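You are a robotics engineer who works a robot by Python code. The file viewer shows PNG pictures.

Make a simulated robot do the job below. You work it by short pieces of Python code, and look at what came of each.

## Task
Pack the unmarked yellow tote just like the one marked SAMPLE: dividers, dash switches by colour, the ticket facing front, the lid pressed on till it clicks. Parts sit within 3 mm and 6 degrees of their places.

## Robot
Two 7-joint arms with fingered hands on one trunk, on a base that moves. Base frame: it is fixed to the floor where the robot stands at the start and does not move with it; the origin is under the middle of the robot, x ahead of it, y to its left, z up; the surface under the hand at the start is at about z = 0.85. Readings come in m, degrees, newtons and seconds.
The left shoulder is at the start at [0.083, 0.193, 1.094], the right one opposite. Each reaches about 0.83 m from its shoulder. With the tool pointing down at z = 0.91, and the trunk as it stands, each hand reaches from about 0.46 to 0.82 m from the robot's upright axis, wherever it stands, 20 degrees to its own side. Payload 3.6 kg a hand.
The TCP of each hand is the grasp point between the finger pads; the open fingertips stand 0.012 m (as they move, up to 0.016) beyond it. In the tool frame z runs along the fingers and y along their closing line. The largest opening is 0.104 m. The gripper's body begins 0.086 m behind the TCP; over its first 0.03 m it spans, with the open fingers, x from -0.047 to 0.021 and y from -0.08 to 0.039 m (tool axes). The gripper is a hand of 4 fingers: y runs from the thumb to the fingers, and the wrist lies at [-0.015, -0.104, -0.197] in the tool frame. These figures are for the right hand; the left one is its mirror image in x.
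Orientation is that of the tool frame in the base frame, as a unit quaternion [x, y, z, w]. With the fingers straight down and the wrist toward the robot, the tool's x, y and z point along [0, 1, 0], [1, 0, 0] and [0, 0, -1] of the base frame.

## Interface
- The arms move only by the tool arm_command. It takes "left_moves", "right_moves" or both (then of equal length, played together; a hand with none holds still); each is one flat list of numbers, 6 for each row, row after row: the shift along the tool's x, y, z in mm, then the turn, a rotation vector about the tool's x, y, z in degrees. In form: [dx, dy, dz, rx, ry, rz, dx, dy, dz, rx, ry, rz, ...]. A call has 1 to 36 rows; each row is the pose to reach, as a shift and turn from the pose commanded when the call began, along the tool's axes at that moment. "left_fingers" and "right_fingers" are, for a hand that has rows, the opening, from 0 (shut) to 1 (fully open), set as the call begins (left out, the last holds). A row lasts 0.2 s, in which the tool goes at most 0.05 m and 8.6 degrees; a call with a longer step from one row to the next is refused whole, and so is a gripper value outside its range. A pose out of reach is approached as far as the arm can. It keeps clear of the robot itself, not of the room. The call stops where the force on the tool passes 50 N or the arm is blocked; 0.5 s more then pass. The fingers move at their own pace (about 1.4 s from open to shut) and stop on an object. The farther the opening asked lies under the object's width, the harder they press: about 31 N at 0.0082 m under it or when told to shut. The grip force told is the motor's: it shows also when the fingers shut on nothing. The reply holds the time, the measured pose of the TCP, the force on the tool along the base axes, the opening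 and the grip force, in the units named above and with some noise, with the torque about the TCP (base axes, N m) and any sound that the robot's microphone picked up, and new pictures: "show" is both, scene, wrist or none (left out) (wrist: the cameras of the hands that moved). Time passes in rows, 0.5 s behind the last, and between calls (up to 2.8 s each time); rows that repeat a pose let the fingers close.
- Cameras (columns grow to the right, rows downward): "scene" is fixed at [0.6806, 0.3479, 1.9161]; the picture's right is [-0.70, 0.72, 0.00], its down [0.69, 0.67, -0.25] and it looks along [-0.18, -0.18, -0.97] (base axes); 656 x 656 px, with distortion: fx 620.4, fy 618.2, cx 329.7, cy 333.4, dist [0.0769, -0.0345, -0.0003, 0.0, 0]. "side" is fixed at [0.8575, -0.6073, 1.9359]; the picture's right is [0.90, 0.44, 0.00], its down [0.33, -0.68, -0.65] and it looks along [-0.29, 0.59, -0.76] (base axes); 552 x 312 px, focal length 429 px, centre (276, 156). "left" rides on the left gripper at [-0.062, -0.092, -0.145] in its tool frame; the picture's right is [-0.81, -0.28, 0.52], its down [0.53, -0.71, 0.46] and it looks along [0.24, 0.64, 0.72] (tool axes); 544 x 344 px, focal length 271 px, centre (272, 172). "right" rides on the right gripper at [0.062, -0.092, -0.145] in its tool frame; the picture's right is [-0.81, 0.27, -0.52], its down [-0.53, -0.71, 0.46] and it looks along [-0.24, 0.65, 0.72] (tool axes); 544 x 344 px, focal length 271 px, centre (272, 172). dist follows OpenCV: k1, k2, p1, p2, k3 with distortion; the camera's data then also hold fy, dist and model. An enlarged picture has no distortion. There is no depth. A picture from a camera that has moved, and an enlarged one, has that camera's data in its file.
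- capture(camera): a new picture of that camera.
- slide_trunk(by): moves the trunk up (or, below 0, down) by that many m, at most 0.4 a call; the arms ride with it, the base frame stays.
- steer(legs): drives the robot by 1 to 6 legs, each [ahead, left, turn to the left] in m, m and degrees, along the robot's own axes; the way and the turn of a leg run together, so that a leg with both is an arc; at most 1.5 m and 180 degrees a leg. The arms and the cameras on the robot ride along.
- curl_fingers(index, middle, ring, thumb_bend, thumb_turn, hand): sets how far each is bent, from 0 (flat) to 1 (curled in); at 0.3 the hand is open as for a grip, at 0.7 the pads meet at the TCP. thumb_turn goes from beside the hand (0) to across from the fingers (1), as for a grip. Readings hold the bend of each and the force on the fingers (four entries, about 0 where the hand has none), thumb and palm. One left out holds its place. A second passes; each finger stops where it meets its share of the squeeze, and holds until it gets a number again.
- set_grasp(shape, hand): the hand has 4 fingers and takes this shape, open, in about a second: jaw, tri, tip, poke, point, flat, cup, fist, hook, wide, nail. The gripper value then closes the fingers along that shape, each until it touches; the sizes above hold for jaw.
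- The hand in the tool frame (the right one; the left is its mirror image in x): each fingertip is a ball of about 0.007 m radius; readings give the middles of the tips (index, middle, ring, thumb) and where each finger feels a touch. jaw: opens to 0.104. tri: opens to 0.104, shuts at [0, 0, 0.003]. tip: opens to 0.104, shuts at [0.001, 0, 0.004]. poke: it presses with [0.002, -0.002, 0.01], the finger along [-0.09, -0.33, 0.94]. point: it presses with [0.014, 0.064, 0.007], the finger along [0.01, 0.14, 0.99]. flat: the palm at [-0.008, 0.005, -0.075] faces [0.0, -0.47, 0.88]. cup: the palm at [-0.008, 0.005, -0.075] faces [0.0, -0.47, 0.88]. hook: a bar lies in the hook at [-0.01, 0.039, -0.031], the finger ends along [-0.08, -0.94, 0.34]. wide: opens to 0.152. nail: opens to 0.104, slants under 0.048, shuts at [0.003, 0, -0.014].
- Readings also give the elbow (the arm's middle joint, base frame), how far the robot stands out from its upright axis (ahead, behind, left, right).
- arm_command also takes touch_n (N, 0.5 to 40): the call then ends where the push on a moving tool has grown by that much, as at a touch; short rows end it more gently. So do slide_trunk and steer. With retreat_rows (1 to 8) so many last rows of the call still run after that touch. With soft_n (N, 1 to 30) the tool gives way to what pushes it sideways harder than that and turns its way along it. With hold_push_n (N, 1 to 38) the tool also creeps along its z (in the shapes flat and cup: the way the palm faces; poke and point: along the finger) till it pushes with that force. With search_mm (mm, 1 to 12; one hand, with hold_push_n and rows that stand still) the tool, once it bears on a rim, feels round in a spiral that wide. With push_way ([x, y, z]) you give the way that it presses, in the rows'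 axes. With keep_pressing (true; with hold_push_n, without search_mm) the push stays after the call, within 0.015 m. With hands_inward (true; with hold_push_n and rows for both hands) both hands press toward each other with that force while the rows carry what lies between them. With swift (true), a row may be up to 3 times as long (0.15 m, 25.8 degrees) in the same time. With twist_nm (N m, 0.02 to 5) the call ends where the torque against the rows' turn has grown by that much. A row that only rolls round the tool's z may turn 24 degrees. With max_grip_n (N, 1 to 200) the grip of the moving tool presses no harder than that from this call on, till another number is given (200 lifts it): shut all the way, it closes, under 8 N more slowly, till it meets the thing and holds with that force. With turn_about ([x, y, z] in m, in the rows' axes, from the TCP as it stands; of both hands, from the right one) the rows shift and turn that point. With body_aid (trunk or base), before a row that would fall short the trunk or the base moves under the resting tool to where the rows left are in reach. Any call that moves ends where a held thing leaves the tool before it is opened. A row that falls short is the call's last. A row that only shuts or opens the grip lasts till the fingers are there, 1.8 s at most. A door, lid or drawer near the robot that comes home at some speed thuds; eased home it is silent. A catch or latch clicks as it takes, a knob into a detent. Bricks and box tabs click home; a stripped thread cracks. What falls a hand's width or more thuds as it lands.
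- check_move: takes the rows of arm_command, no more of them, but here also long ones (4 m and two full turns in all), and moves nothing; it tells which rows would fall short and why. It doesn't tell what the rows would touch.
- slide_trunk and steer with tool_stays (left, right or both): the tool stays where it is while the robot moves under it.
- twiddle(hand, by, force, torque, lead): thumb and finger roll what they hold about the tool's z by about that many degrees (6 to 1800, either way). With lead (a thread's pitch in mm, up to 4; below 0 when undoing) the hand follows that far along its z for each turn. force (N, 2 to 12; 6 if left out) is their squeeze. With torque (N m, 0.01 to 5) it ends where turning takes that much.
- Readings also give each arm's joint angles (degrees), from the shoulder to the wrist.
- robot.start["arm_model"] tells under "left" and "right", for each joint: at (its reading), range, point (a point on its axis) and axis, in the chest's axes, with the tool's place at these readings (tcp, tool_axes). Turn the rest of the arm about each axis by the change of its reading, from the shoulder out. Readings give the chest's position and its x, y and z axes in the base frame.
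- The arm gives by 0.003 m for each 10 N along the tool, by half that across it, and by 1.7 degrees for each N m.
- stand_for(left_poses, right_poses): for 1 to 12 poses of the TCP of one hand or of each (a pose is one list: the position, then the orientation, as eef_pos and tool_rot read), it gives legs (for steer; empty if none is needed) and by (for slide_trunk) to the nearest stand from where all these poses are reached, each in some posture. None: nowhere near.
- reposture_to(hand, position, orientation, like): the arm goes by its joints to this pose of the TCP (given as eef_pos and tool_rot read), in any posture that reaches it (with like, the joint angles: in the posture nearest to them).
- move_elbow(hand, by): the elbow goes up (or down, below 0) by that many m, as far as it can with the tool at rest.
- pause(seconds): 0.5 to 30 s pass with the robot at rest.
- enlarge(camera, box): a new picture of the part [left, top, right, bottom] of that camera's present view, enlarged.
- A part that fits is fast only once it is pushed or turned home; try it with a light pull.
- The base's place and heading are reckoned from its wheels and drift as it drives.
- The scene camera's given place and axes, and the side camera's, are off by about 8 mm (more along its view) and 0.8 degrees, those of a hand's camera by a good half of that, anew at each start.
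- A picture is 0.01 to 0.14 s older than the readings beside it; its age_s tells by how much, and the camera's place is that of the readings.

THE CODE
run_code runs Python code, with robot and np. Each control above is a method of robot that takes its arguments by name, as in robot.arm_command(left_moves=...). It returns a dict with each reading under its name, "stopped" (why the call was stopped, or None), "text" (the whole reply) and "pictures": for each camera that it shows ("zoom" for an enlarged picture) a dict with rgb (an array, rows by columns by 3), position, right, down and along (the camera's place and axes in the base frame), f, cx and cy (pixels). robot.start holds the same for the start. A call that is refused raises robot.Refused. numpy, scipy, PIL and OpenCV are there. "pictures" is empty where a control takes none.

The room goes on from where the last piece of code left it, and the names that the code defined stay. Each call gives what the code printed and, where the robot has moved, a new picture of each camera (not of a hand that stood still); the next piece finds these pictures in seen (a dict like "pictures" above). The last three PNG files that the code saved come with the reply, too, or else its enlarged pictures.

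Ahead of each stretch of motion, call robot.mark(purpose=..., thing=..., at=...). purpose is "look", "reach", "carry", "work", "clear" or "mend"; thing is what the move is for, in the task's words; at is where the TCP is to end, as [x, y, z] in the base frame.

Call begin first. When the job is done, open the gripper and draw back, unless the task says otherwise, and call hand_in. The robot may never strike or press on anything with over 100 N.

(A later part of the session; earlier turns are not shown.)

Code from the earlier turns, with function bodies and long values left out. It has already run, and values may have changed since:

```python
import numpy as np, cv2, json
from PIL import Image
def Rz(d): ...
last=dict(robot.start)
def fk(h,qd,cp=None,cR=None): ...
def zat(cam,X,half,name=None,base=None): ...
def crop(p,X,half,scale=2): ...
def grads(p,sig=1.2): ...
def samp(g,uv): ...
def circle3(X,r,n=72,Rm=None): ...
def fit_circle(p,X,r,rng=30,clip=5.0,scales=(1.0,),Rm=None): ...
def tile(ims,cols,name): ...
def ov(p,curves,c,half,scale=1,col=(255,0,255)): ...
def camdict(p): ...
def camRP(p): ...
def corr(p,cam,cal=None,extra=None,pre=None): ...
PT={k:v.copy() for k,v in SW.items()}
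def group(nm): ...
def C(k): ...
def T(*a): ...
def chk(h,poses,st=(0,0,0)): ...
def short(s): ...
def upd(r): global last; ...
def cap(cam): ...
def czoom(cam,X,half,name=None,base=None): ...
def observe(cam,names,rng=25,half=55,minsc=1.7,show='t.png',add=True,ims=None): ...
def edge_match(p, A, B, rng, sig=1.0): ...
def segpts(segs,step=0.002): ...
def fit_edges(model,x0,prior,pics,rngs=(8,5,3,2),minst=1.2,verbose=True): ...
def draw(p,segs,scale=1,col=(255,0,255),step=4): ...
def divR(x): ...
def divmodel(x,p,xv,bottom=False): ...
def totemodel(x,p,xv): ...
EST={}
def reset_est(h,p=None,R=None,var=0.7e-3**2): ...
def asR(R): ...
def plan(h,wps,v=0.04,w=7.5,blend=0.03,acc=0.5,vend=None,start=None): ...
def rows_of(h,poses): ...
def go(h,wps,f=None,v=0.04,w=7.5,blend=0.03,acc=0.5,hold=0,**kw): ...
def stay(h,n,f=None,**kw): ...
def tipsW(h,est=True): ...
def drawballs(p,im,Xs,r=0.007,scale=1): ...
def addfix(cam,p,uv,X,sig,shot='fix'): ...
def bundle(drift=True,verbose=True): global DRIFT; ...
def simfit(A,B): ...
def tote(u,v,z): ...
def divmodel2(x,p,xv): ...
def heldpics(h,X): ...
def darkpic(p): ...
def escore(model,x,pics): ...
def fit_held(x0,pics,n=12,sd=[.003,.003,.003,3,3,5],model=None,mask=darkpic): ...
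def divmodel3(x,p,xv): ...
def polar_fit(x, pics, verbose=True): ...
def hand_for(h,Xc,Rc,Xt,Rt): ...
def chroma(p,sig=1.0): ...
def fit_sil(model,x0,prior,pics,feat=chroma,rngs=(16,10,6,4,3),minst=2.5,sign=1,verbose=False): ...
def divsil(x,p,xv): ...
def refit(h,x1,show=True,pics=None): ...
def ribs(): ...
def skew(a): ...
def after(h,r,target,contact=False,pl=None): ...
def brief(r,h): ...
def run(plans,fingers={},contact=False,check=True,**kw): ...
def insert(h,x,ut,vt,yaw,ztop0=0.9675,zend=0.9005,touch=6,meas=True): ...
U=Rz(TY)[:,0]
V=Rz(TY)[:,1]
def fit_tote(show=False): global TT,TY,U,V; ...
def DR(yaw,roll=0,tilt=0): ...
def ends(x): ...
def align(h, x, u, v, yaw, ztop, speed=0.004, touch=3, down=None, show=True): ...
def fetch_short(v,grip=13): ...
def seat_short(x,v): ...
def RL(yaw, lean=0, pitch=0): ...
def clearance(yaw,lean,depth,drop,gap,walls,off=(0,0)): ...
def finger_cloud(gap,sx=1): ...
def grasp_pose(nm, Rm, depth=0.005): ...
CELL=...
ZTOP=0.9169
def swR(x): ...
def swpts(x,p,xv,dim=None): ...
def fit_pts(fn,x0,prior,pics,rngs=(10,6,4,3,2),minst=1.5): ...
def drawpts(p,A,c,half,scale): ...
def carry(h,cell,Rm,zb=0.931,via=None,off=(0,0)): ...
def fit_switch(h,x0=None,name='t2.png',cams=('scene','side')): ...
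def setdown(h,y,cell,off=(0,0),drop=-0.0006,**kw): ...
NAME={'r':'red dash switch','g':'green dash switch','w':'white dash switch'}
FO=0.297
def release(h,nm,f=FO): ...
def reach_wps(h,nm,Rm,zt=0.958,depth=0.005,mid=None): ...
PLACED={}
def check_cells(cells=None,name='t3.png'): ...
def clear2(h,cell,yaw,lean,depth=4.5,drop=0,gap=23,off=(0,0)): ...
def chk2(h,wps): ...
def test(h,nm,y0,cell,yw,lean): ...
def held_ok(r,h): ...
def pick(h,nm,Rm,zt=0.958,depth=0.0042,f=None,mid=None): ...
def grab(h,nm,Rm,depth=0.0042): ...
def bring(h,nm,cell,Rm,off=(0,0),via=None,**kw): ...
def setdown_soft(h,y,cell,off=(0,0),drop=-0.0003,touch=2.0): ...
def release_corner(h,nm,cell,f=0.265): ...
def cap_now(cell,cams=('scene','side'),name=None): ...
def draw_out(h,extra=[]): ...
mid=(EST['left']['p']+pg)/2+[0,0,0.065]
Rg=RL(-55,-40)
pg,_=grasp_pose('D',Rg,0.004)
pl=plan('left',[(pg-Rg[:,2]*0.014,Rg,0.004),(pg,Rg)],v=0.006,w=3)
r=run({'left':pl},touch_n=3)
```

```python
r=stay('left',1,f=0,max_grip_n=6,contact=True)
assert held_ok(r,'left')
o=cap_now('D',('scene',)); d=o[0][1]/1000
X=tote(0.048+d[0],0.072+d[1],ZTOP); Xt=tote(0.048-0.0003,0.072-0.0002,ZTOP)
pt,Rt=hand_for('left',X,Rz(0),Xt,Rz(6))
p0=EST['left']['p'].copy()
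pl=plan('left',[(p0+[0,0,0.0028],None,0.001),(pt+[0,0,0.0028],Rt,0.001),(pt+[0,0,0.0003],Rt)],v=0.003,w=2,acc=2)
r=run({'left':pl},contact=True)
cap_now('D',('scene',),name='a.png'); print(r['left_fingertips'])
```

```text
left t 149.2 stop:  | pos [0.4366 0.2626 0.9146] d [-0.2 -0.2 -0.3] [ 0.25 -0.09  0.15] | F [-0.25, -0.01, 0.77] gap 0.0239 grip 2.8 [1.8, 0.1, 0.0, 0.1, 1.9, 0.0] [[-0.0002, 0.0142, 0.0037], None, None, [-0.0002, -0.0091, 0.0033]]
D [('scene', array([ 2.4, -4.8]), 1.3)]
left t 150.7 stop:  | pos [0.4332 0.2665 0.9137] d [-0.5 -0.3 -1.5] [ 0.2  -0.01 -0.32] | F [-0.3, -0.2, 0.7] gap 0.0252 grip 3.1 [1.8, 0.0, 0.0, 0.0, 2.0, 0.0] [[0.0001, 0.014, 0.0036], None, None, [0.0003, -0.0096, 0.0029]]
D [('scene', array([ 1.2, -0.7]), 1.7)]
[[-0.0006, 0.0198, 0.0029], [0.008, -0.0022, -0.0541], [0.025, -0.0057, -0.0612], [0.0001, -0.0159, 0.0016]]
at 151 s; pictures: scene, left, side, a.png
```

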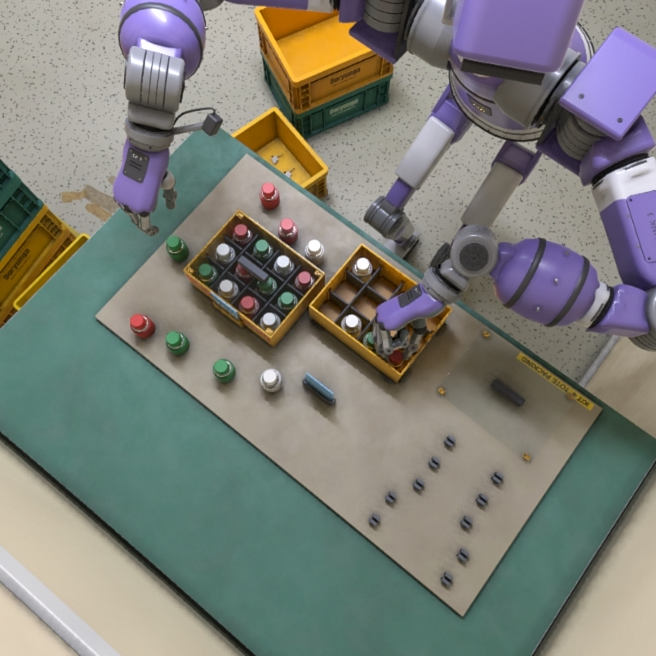

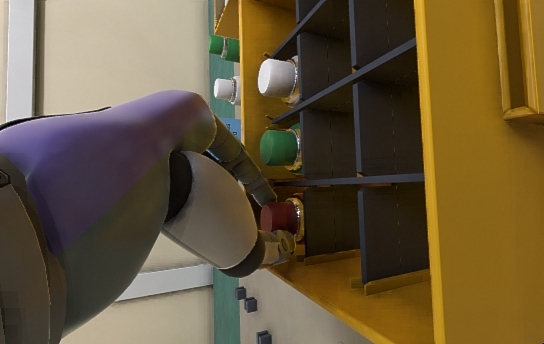

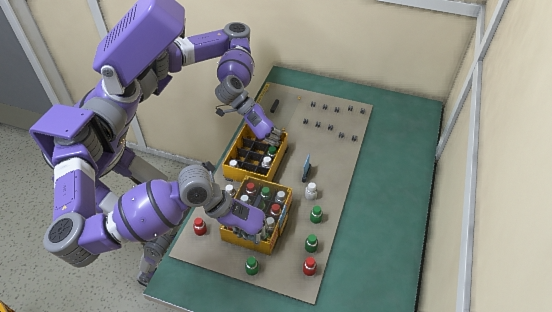

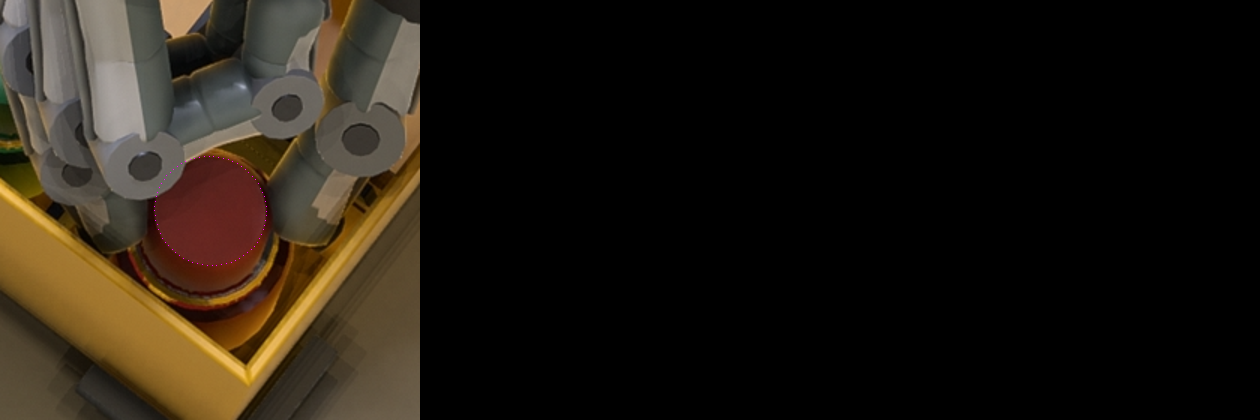

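```python
r=release('left','r4',f=0.282)
print(r['left_fingertips'])
cap_now('D',('scene',),name='a.png');
```

```text
left t 151.8 stop:  | pos [0.4332 0.2666 0.9136] d [-0.5 -0.2 -1.6] [ 0.2  -0.01 -0.32] | F [0.47, -0.02, 0.55] gap 0.0267 grip 0.1 [0.2, 0.0, 0.0, 0.0, 0.3, 0.1] 
[[0.0003, 0.0204, 0.0036], [0.008, -0.0022, -0.0541], [0.025, -0.0057, -0.0612], [-0.0002, -0.0183, 0.0026]]
D [('scene', array([ 1.1, -0.1]), 1.8)]
at 152 s; pictures: scene, side, a.png
```

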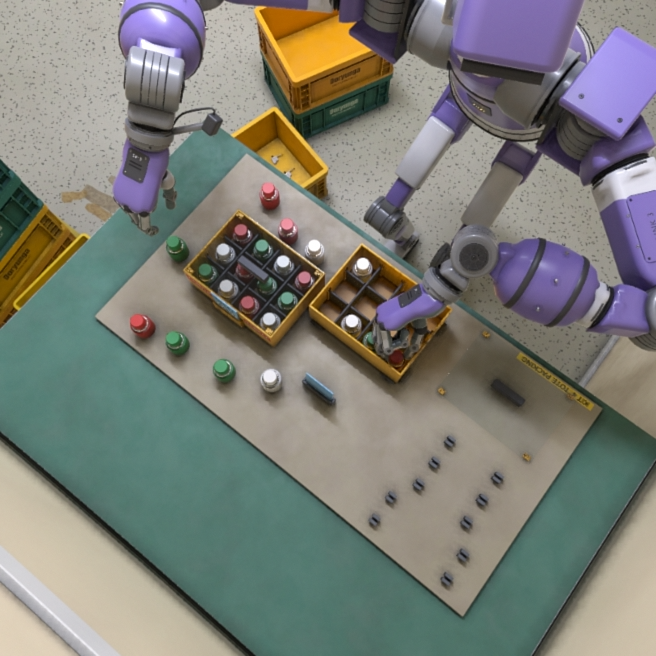

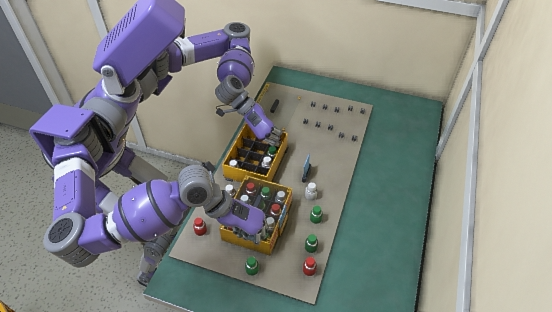

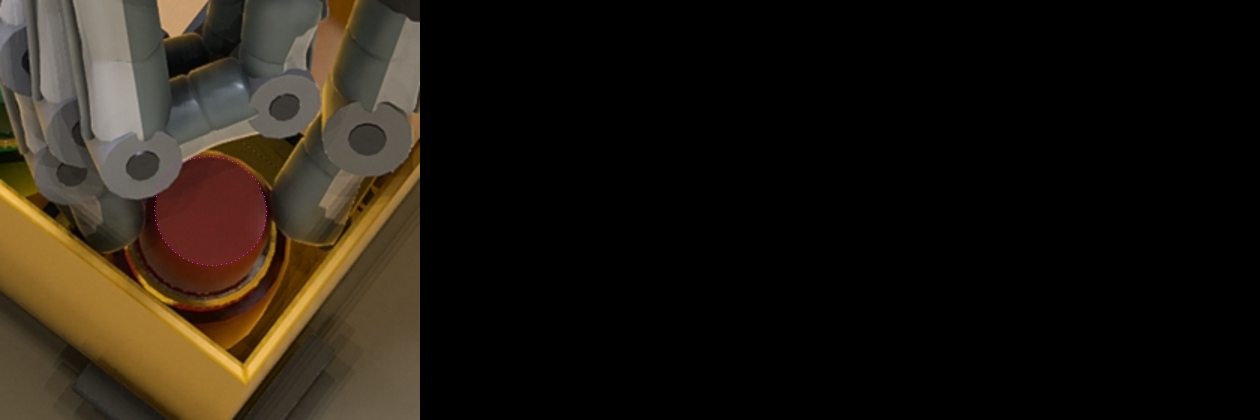

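```python
r=robot.capture(camera='left'); print({k:v for k,v in r.items() if k!='pictures'})
cap_now('D',('scene',))
X=tote(*CELL['D'],ZTOP)
tile([Image.fromarray(czoom(c,X,hf)[0]['rgb']) for c,hf in [('scene',22),('left',50)]],2,'a.png')
```

```text
{'stopped': None, 'text': 'taken', 'taken': ''}
D [('scene', array([ 1.1, -0.1]), 1.8)]
at 152 s; pictures: a.png
```

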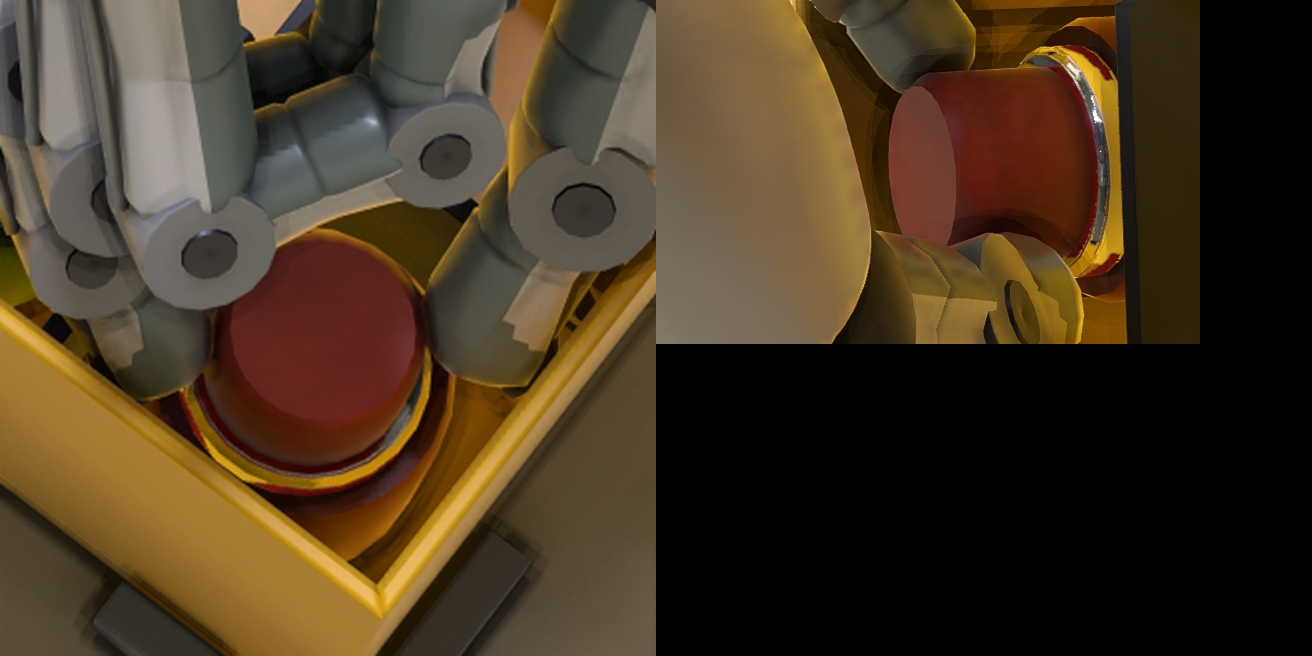

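```python
Rg=RL(-3,-40); pg,_=grasp_pose('g1',Rg,0.004)
robot.mark(purpose='reach',thing='green dash switch',at=list(pg))
pl=draw_out('left',[(np.array([0.345,0.44,0.995]),RL(0))])
pr=plan('right',[(pg+[0,0,0.05],Rg,0.025),(pg,Rg)],v=0.022,w=5,acc=0.3)
pr=[(EST['right']['p'].copy(),EST['right']['R'])]*max(0,len(pl)-len(pr))+pr
print(len(pl),len(pr))
r=run({'left':pl,'right':pr},{'left':0.3,'right':FO})
fit_tote(); check_cells()
print(r['right_fingertips'],np.array(r['left_elbow'])@V)
ims=[]; observe('right',['g1','g2','r3','g3','Sw10','Sr00','Sw21','Sw23','Sr22'],ims=ims,show='t.png',rng=20);
```

```text
14 14
left t 155.0 stop:  | pos [0.3433 0.4383 0.9952] d [-1.  -1.1  0.1] [ 0.06 -0.06  0.05] | F [0.1, 0.0, 0.5] gap 0.0337 grip 0.0 [0.0, 0.1, 0.0, 0.1, 0.1, 0.0] 
right t 155.0 stop:  | pos [ 0.5657 -0.1551  0.9133] d [ 0.1 -0.4  1.3] [0.33 0.11 0.04] | F [-0.3, -1.4, 0.5] gap 0.0314 grip 0.0 [0.0, 0.0, 0.0, 0.0, 0.0, 0.1] 
tote moved (u,v) mm [-0.  -0.  -0.1] yaw 0.0 score 419 [0.3974 0.1914 0.9249 6.6937]
L w4 | scene d(u,v)=(-1.0,-0.6) r1.03 sc3.3 | side d(u,v)=(-0.9,-0.5) r1.03 sc3.4
H g4 | scene d(u,v)=(-0.4,-0.5) r1.00 sc3.3 | side d(u,v)=(-0.5,-0.6) r1.02 sc2.7
D r4 | scene d(u,v)=(0.4,0.2) r1.00 sc3.3 | side d(u,v)=(0.3,0.1) r1.02 sc2.5
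I w3 | scene d(u,v)=(0.6,-1.3) r1.02 sc3.3 | side d(u,v)=(0.9,-1.1) r1.02 sc3.7
[[0.0011, 0.0222, 0.0041], [-0.0087, -0.0039, -0.0478], [-0.0248, -0.0073, -0.0548], [0.0004, -0.0235, 0.0033]] 0.5484208741274498
right9 g1 off mm [ 0.2 -1.8] r 10.49 sc 2.14
right9 g2 off mm [-0.3 -2.9] r 10.39 sc 1.52
right9 r3 off mm [ 0.1 -2.9] r 10.49 sc 2.22
right9 g3 off mm [-1.  -3.5] r 10.39 sc 1.5
right9 Sw10 off mm [-0.7 -1.8] r 10.49 sc 3.11
right9 Sw21 off mm [-0.8 -2.4] r 10.49 sc 2.88
right9 Sw23 off mm [-1.8 -3.1] r 10.49 sc 2.89
right9 Sr22 off mm [-1.2 -2.6] r 10.49 sc 1.97
at 155 s; pictures: scene, right, left, side, t3.png, t.png
```

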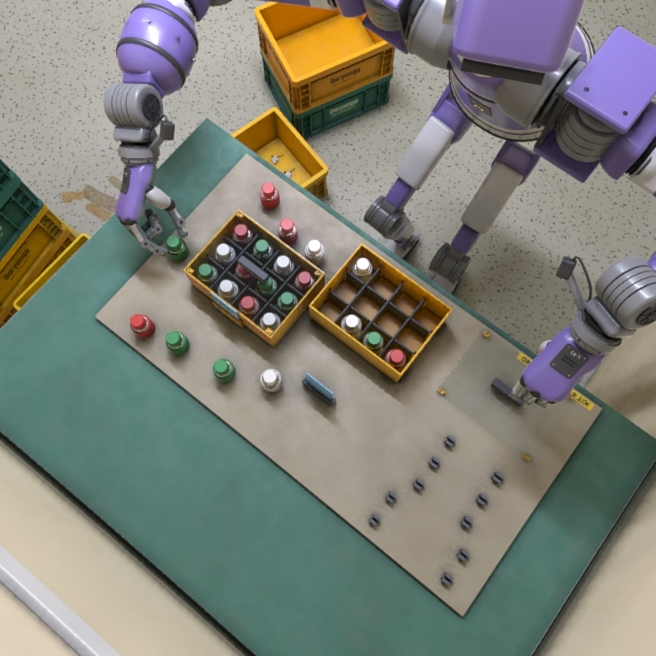

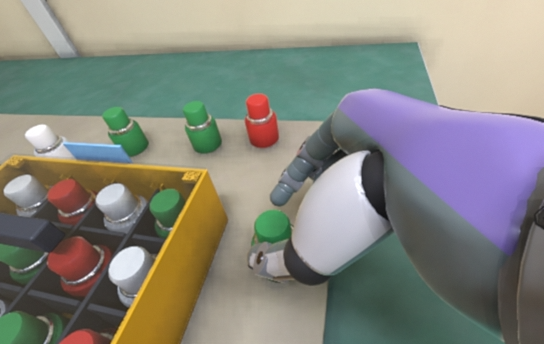

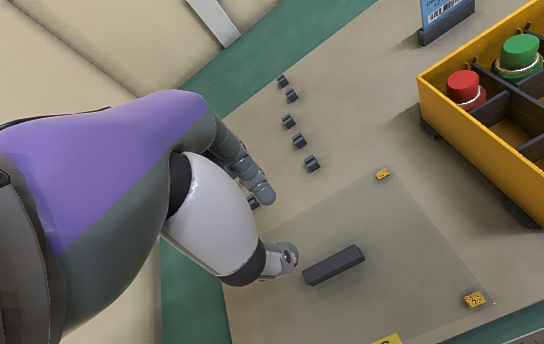

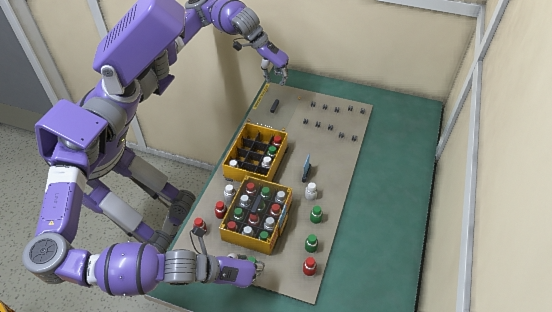

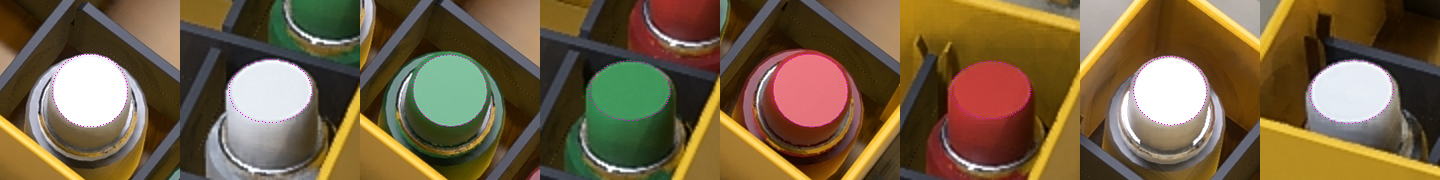

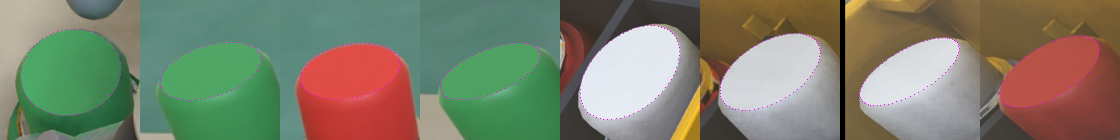

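```python
grab('right','g1',RL(-3,-40),0.004)
y=bring('right','g1','E',RL(42,-40),off=(0.0005,-0.0005),via=1.025)
print(last['right_joint angles'])
```

```text
right t 156.3 stop:  | pos [ 0.5661 -0.1559  0.9121] d [ 0.6 -1.4  0.7] [ 0.11 -0.03  0.16] | F [-0.5, -0.3, 0.0] gap 0.0203 grip 6.2 [5.6, 0.0, 0.1, 0.0, 5.5, 0.0] [[0.0002, 0.0135, 0.0024], None, None, [-0.0012, -0.0117, 0.0026]]
right t 160.5 stop:  | pos [0.344  0.2534 0.9815] d [ 0.3 -1.5 -1. ] [ 0.27 -0.14 -0.07] | F [0.2, -0.4, -0.2] gap 0.0191 grip 6.2 [5.3, 0.0, 0.1, 0.0, 5.4, 0.0] [[0.0009, 0.0133, 0.0026], None, None, [-0.0015, -0.0108, 0.0035]]
[[0.0002, 0.0173, 0.0038], [-0.0078, -0.0029, -0.0587], [-0.0243, -0.0045, -0.0659], [0.0003, -0.017, 0.0028]]
   394.0 [ 0.3446  0.2563  0.9827 -0.8449  0.9621 -0.0008  0.0002  0.0002] [172.0, 102.0, 120.0]
   391.0 [ 0.3444  0.2563  0.9826 -0.9427  1.0532 -0.0006  0.0004  0.    ] [165.0, 107.0, 119.0]
   345.0 [ 0.3446  0.2563  0.9833 -2.8969  1.2344 -0.0008 -0.      0.0001] [157.0, 96.0, 92.0]
top [-44.8  70.7 982.7] bottom [-45.8  70.  928.7] tilt [-0.8  1. ]
[116.7, 22.9, -78.0, 108.1, -94.8, 48.4, -123.0]
at 161 s; pictures: scene, right, side, t2.png
```

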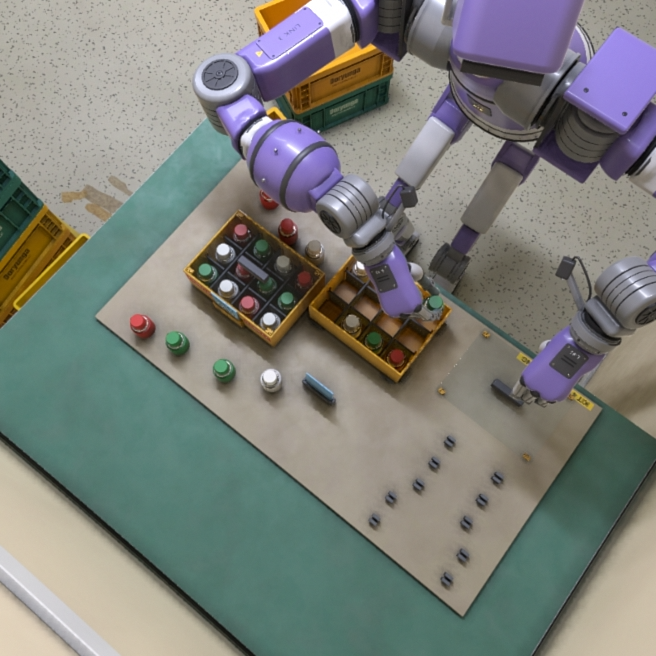

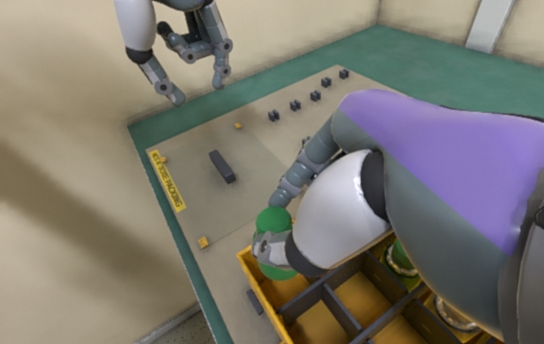

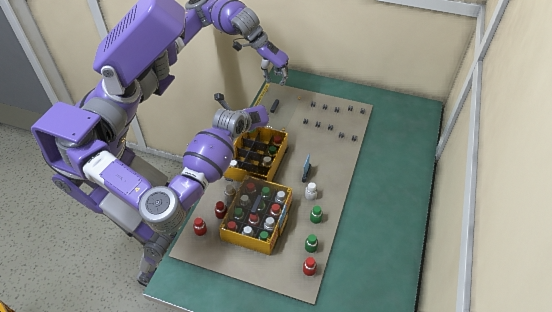

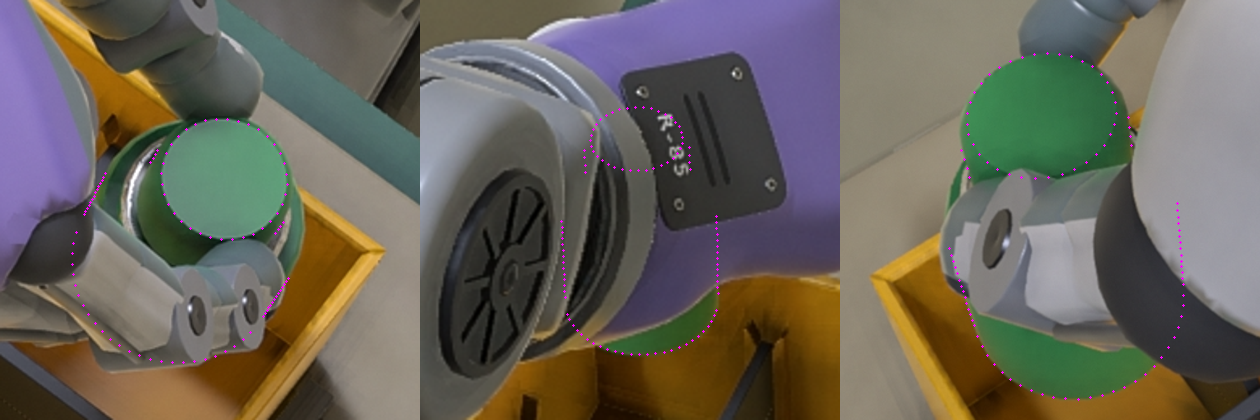

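```python
r=setdown_soft('right',y,'E',off=(0.0005,-0.0005))
print(r['right_fingertips'])
cap_now('E',('scene','right'),name='a.png');
```

```text
shift mm [ -2.3   0.9 -66.1]
right t 163.7 stop:  | pos [0.3435 0.2554 0.9183] d [ 2.1 -0.4  1.9] [ 0.16 -0.25  0.09] | F [0.1, 0.1, -0.7] gap 0.0191 grip 5.8 [5.4, 0.0, 0.1, 0.0, 5.4, 0.0] [[0.0, 0.0128, 0.003], None, None, [-0.0012, -0.011, 0.003]]
left to go mm 1.9
[[0.0002, 0.0173, 0.0038], [-0.0078, -0.0029, -0.0587], [-0.0243, -0.0045, -0.0659], [0.0003, -0.017, 0.0028]]
E [('scene', array([ 2.6, -0. ]), 2.9), ('right', array([3.9, 1.4]), 1.7)]
at 164 s; pictures: scene, right, side, a.png
```

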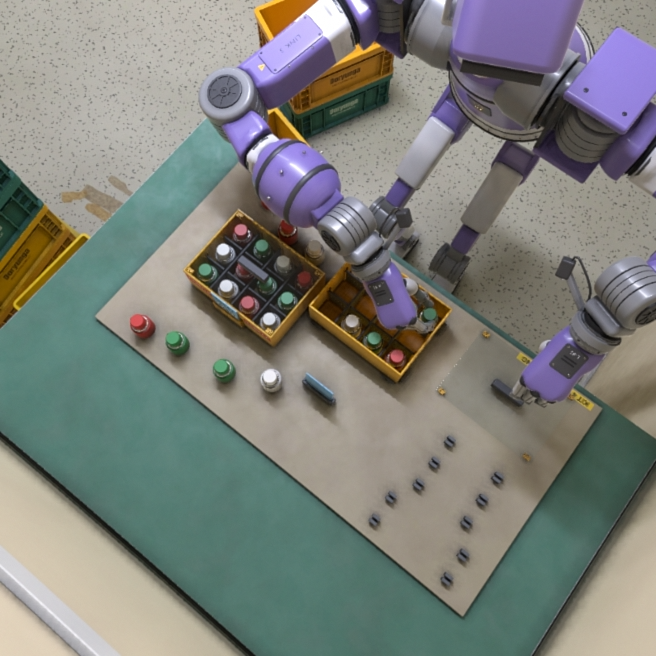

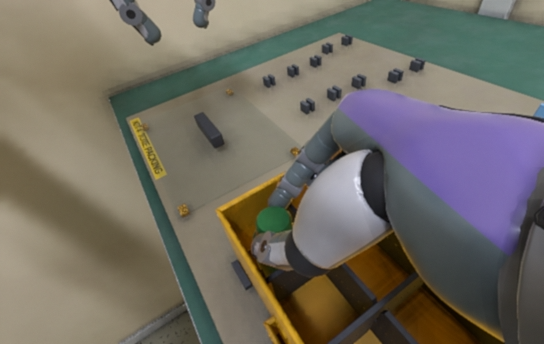

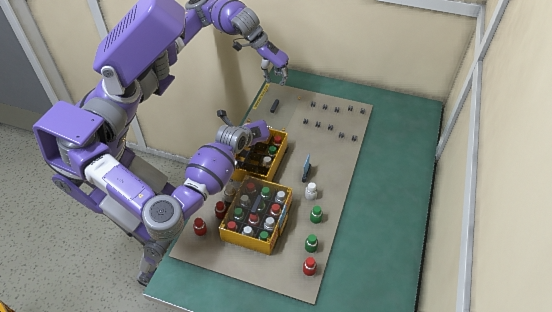

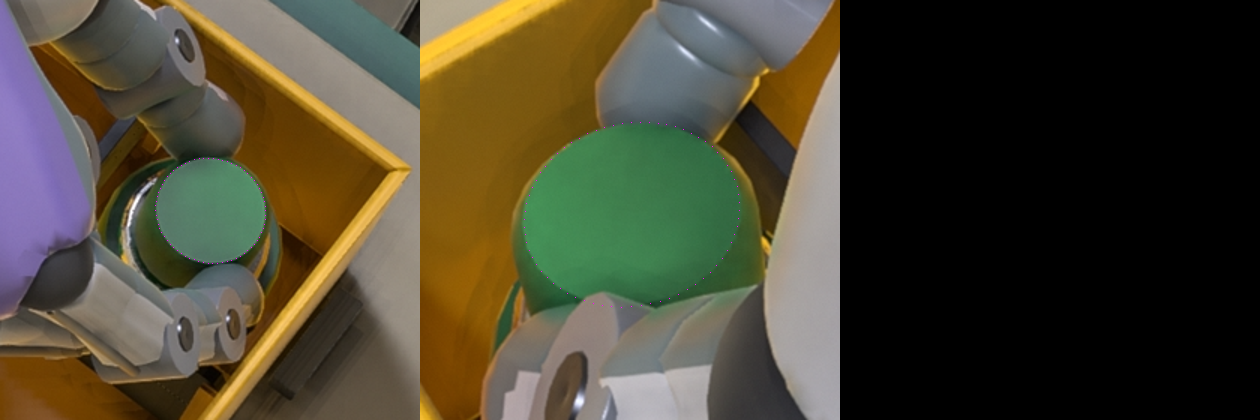

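```python
e=EST['right']; p0=e['p'].copy(); d=-0.0024*U-0.0002*V
r=run({'right':[(p0+d*0.7,e['R']),(p0+d-[0,0,0.0006],e['R']),(p0+d-[0,0,0.0016],e['R']),(p0+d-[0,0,0.0026],e['R'])]},touch_n=2,contact=True)
cap_now('E',('scene','right'),name='a.png');
```

```text
right t 164.8 stop:  | pos [0.3402 0.2558 0.9156] d [1.2 0.4 1.8] [ 0.1  -0.3  -0.06] | F [1.7, 0.1, 0.5] gap 0.0189 grip 5.5 [5.9, 0.0, 0.0, 0.0, 7.0, 0.0] [[0.0, 0.0131, 0.0033], None, None, [0.0, -0.0133, 0.0029]]
E [('scene', array([-0. , -0.1]), 2.9), ('right', array([-0.9,  0.5]), 1.7)]
at 165 s; pictures: scene, right, side, a.png
```

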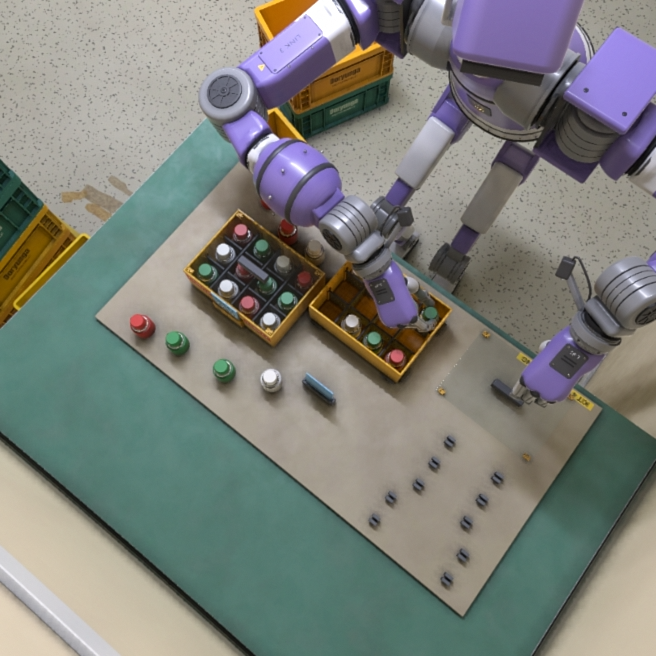

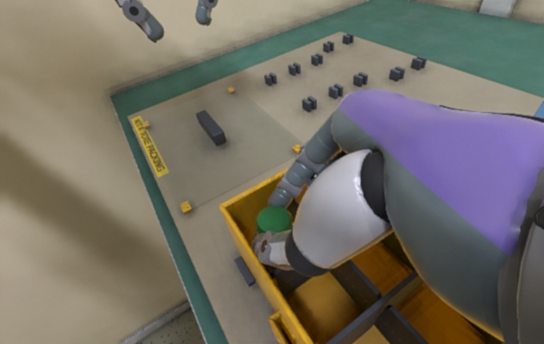

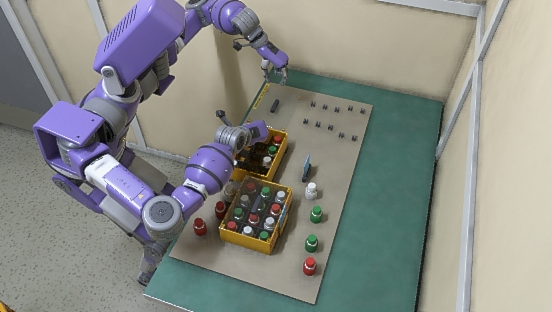

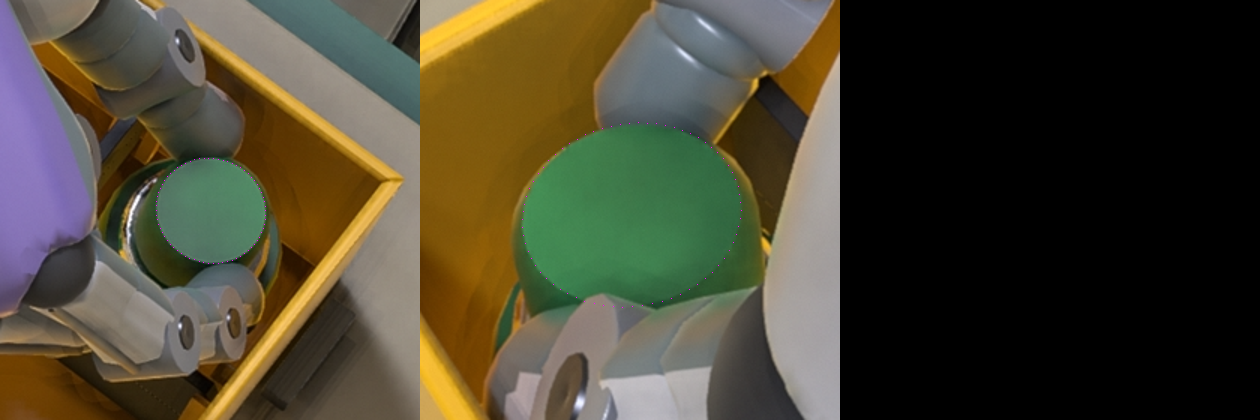

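```python
r=release('right','g1',f=0.285); PLACED['E']='g1'
print(r['right_fingertips'])
cap_now('E',('scene',),name='a.png');
```

```text
right t 166.3 stop:  | pos [0.3406 0.2556 0.9157] d [1.6 0.2 1.9] [ 0.1  -0.3  -0.06] | F [2.03, 0.04, 0.14] gap 0.0304 grip 0.2 [2.1, 0.1, 0.1, 0.0, 5.0, 0.0] [[0.0028, 0.03, 0.0065], None, None, [0.0019, -0.0273, 0.0052]]
[[0.0005, 0.022, 0.004], [-0.0078, -0.0029, -0.0587], [-0.0244, -0.0053, -0.065], [-0.0007, -0.0193, 0.0018]]
E [('scene', array([0.5, 0.4]), 2.9)]
at 166 s; pictures: scene, right, side, a.png
```

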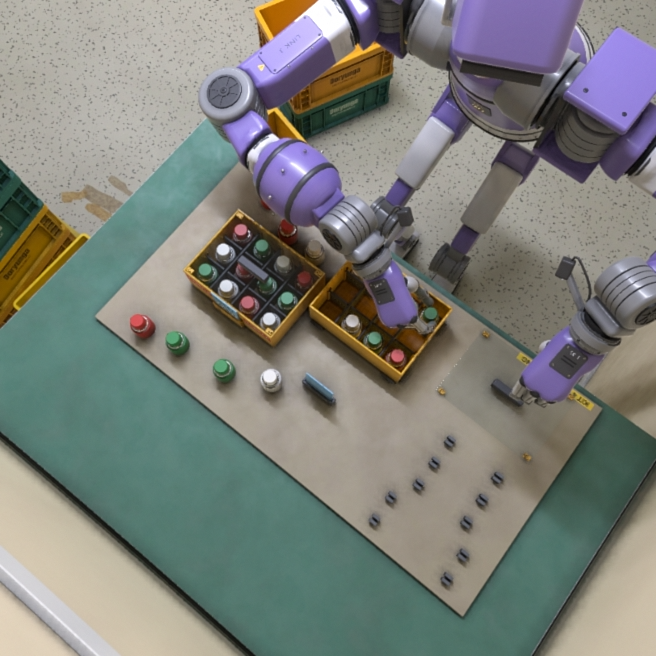

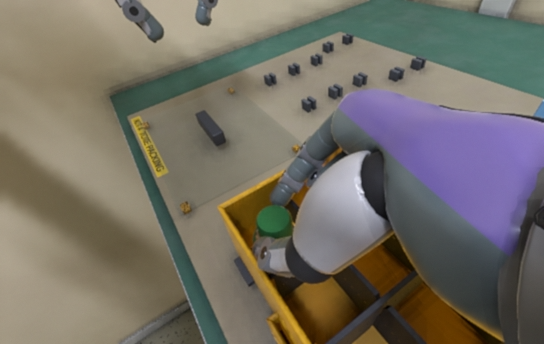

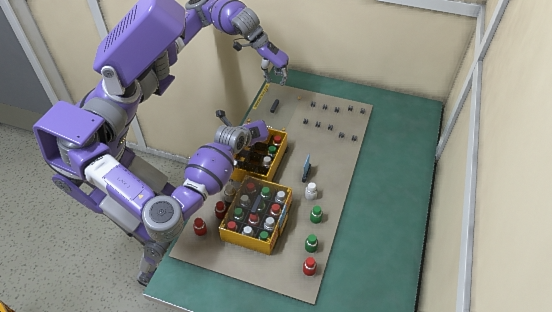

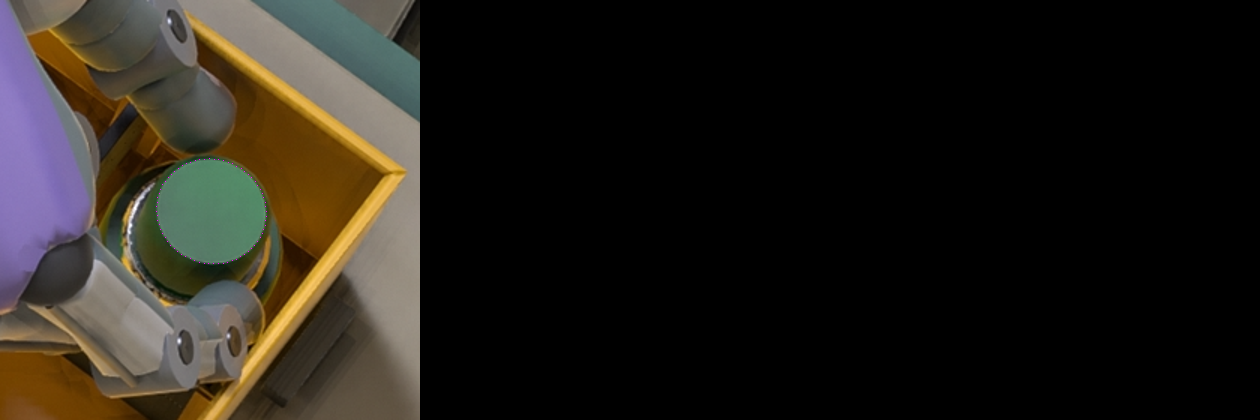

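```python
def draw_out(h,extra=[]):
    e=EST[h]; ax=-e['R'][:,2]; hz=np.r_[ax[:2],0]/np.linalg.norm(ax[:2]); p0=e['p'].copy()
    pl=[(p0+hz*a+ax*d,e['R']) for a,d in[(0.002,0.0005),(0.003,0.004),(0.003,0.011)]]
    return pl+plan(h,[(p0+ax*0.02+[0,0,0.045],None,0.02)]+extra,v=0.038,w=8,acc=0.5,start=pl[-1])
Rg=RL(10,40); pg,_=grasp_pose('r3',Rg,0.004)
robot.mark(purpose='reach',thing='red dash switch',at=list(pg))
mid=(EST['right']['p']+pg)/2; mid[2]=1.01
pl=draw_out('right',[(mid,RL(25,0),0.08),(pg+[0,0,0.055],Rg,0.02),(pg,Rg)]); print(len(pl))
r=run({'right':pl})
print(r['right_fingertips'],r['right_joint angles'])
fit_tote(); check_cells()
observe('right',['r3','g2','g3'],show='t.png',rng=20,add=False);
```

```text
20
right t 170.8 stop:  | pos [ 0.703  -0.0837  0.9107] d [-0.5  0.1 -0.3] [0.02 0.04 0.14] | F [0.0, 0.1, -0.9] gap 0.0323 grip 0.1 [0.0, 0.0, 0.1, 0.0, 0.0, 0.1] 
[[0.0005, 0.022, 0.004], [-0.0078, -0.0026, -0.047], [-0.0256, -0.007, -0.0553], [-0.0003, -0.0232, 0.003]] [128.5, 21.6, -105.9, 63.8, -132.2, 69.0, -148.0]
tote moved (u,v) mm [-0.5  0.3 -0.1] yaw 0.25 score 388 [0.3968 0.1916 0.9249 6.939 ]
L w4 | scene d(u,v)=(-1.1,-0.7) r1.03 sc3.3 | side d(u,v)=(-0.9,-0.5) r1.03 sc3.4
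H g4 | scene d(u,v)=(-0.4,-0.6) r1.00 sc3.3 | side d(u,v)=(-0.6,-0.6) r1.03 sc2.7
D r4 | scene d(u,v)=(0.5,0.2) r1.00 sc3.3 | side d(u,v)=(0.1,0.0) r1.03 sc2.5
I w3 | scene d(u,v)=(0.7,-1.3) r1.02 sc3.4 | side d(u,v)=(0.8,-1.2) r1.02 sc3.7
E g1 | scene d(u,v)=(3.7,-3.8) r1.00 sc2.9 | side d(u,v)=(3.6,-3.9) r1.02 sc2.4
right10 r3 off mm [-0.2 -0.9] r 10.49 sc 2.39
right10 g2 off mm [-0.4 -0.8] r 10.49 sc 1.86
at 171 s; pictures: scene, right, side, t3.png, t.png
```

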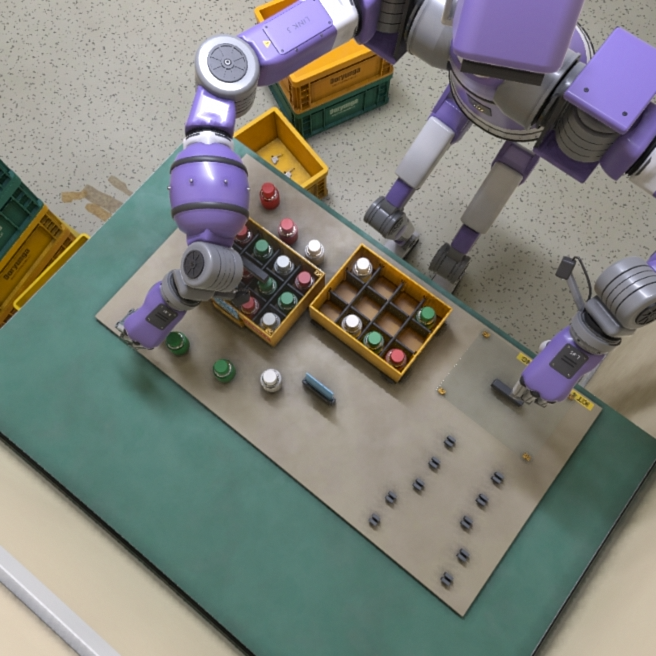

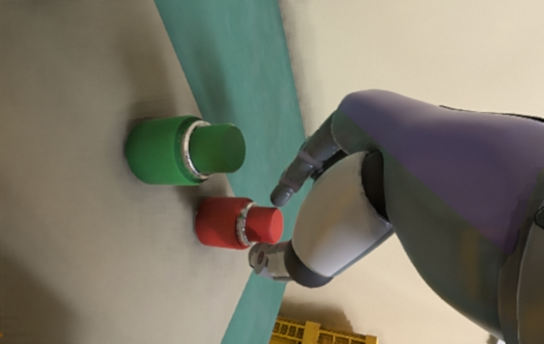

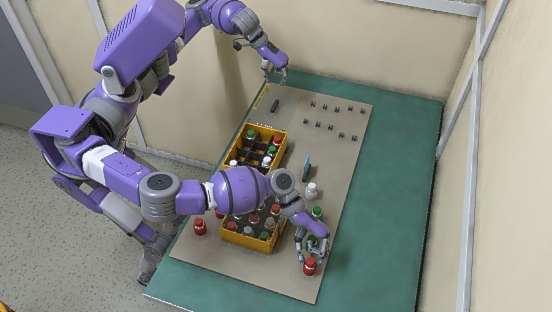

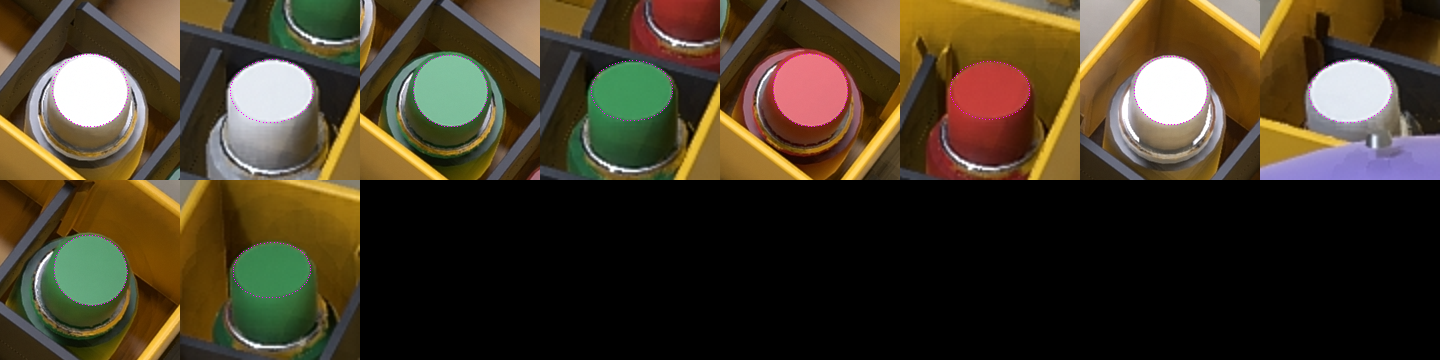

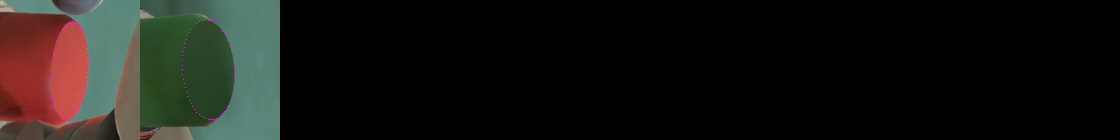

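```python
grab('right','r3',RL(10,40),0.004)
y=bring('right','r3','C',RL(48,40),off=(-0.0008,0.0008),via=1.02)
print(last['right_joint angles'])
```

```text
right t 171.9 stop:  | pos [ 0.704  -0.0829  0.9129] d [0.3 1.  1.5] [0.21 0.04 0.06] | F [-0.3, -0.7, 0.3] gap 0.0233 grip 6.0 [3.6, 0.0, 0.1, 0.1, 3.9, 0.0] [[0.0002, 0.0109, 0.0033], None, None, [0.0001, -0.0116, 0.0023]]
right t 175.2 stop:  | pos [0.4503 0.1282 0.9872] d [-0.3  0.1  2.5] [-0.05 -0.17 -0.11] | F [0.2, 0.5, -0.6] gap 0.0232 grip 5.8 [4.6, 0.0, 0.0, 0.0, 4.8, 0.0] [[0.0002, 0.0126, 0.004], None, None, [-0.0005, -0.0129, 0.0024]]
[[-0.0001, 0.016, 0.0047], [-0.0079, -0.0029, -0.0577], [-0.0256, -0.0054, -0.0648], [0.0002, -0.0183, 0.0022]]
   522.0 [ 0.4528  0.126   0.9868 -0.6218  0.9607 -0.0008  0.0011 -0.0012] [161.0, 189.0, 172.0]
   522.0 [ 0.4528  0.126   0.9867 -0.6187  0.9567 -0.0008  0.001  -0.0012] [161.0, 189.0, 172.0]
   522.0 [ 0.4528  0.126   0.9867 -0.6277  0.9523 -0.0008  0.0011 -0.0012] [161.0, 189.0, 172.0]
top [ 47.6 -71.9 986.8] bottom [ 46.7 -72.4 932.8] tilt [-0.6  1. ]
[142.2, 17.8, -98.2, 119.3, -127.6, 84.5, -135.1]
at 175 s; pictures: scene, right, side, t2.png
```

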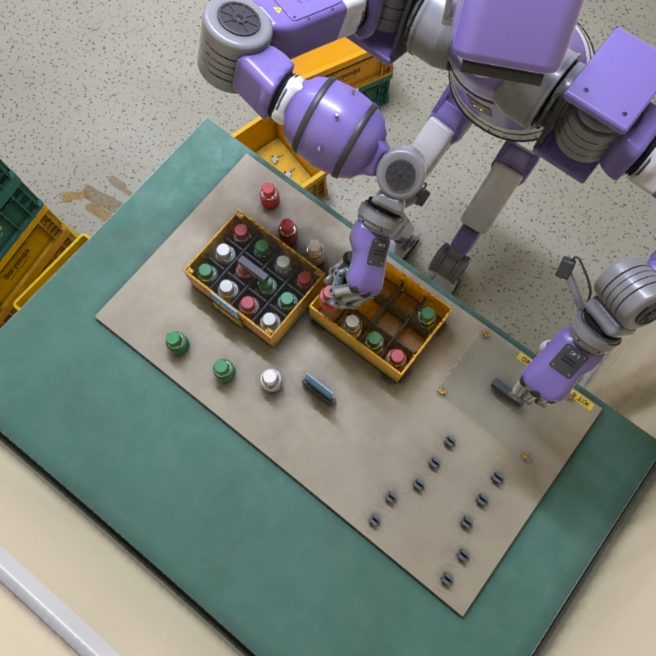

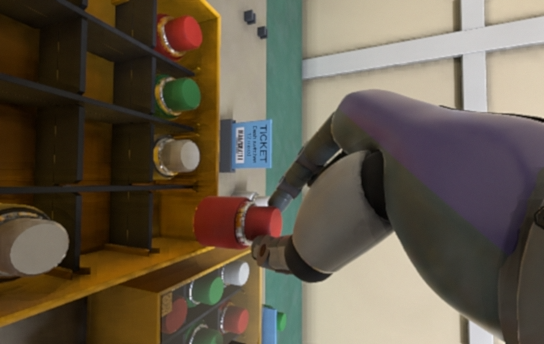

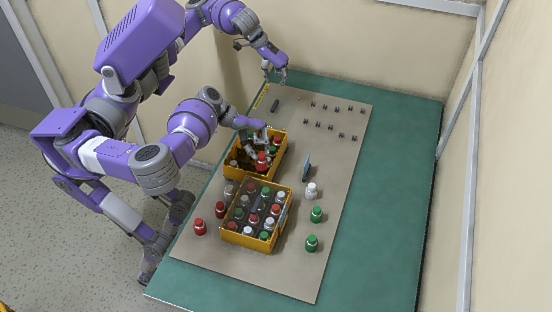

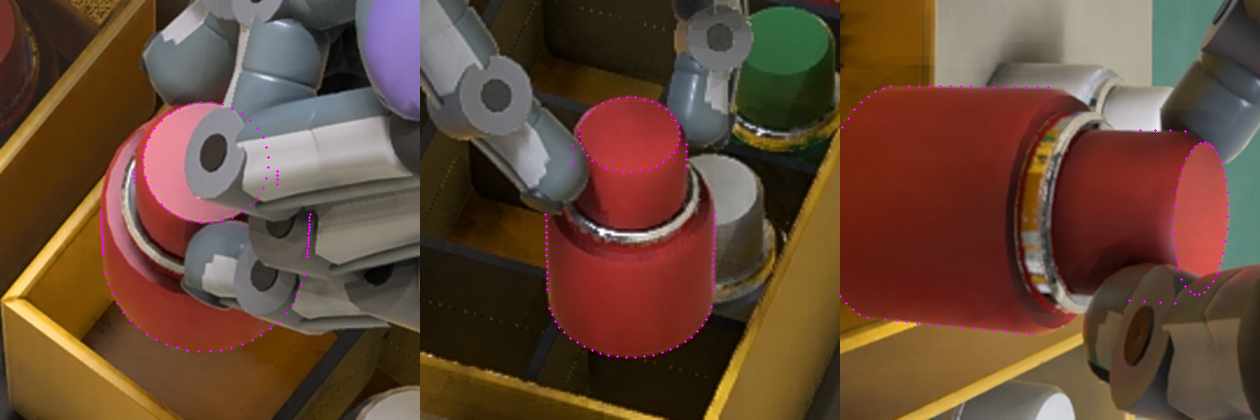

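```python
import inspect
robot.mark(purpose='carry',thing=NAME['r'],at=list(tote(*CELL['C'],0.915)))
r=setdown_soft('right',y,'C',off=(-0.0008,0.0008))
print(r['stopped'], r['right_finger forces'], r['right_fingertips'])
cap_now('C',cams=('scene','side','right'),name='t1.png')
```

```text
shift mm [ -0.    0.9 -70.2]
right t 178.5 stop:  | pos [0.4512 0.129  0.9161] d [ 0.6 -0.1  1.6] [-0.01 -0.03 -0.09] | F [0.1, -0.3, 2.0] gap 0.0233 grip 5.8 [4.7, 0.0, 0.0, 0.0, 5.1, 0.1] [[-0.0005, 0.0112, 0.0038], None, None, [0.0004, -0.0123, 0.002]]
left to go mm 1.6
None [4.7, 0.0, 0.0, 0.0, 5.1, 0.1] [[-0.0001, 0.016, 0.0047], [-0.0079, -0.0029, -0.0577], [-0.0256, -0.0054, -0.0648], [0.0002, -0.0183, 0.0022]]
C [('scene', array([1. , 1.2]), 1.8), ('side', array([0.7, 1.3]), 2.7), ('right', array([-3.1,  2.9]), 1.8)]
at 179 s; pictures: scene, right, side, t1.png
```

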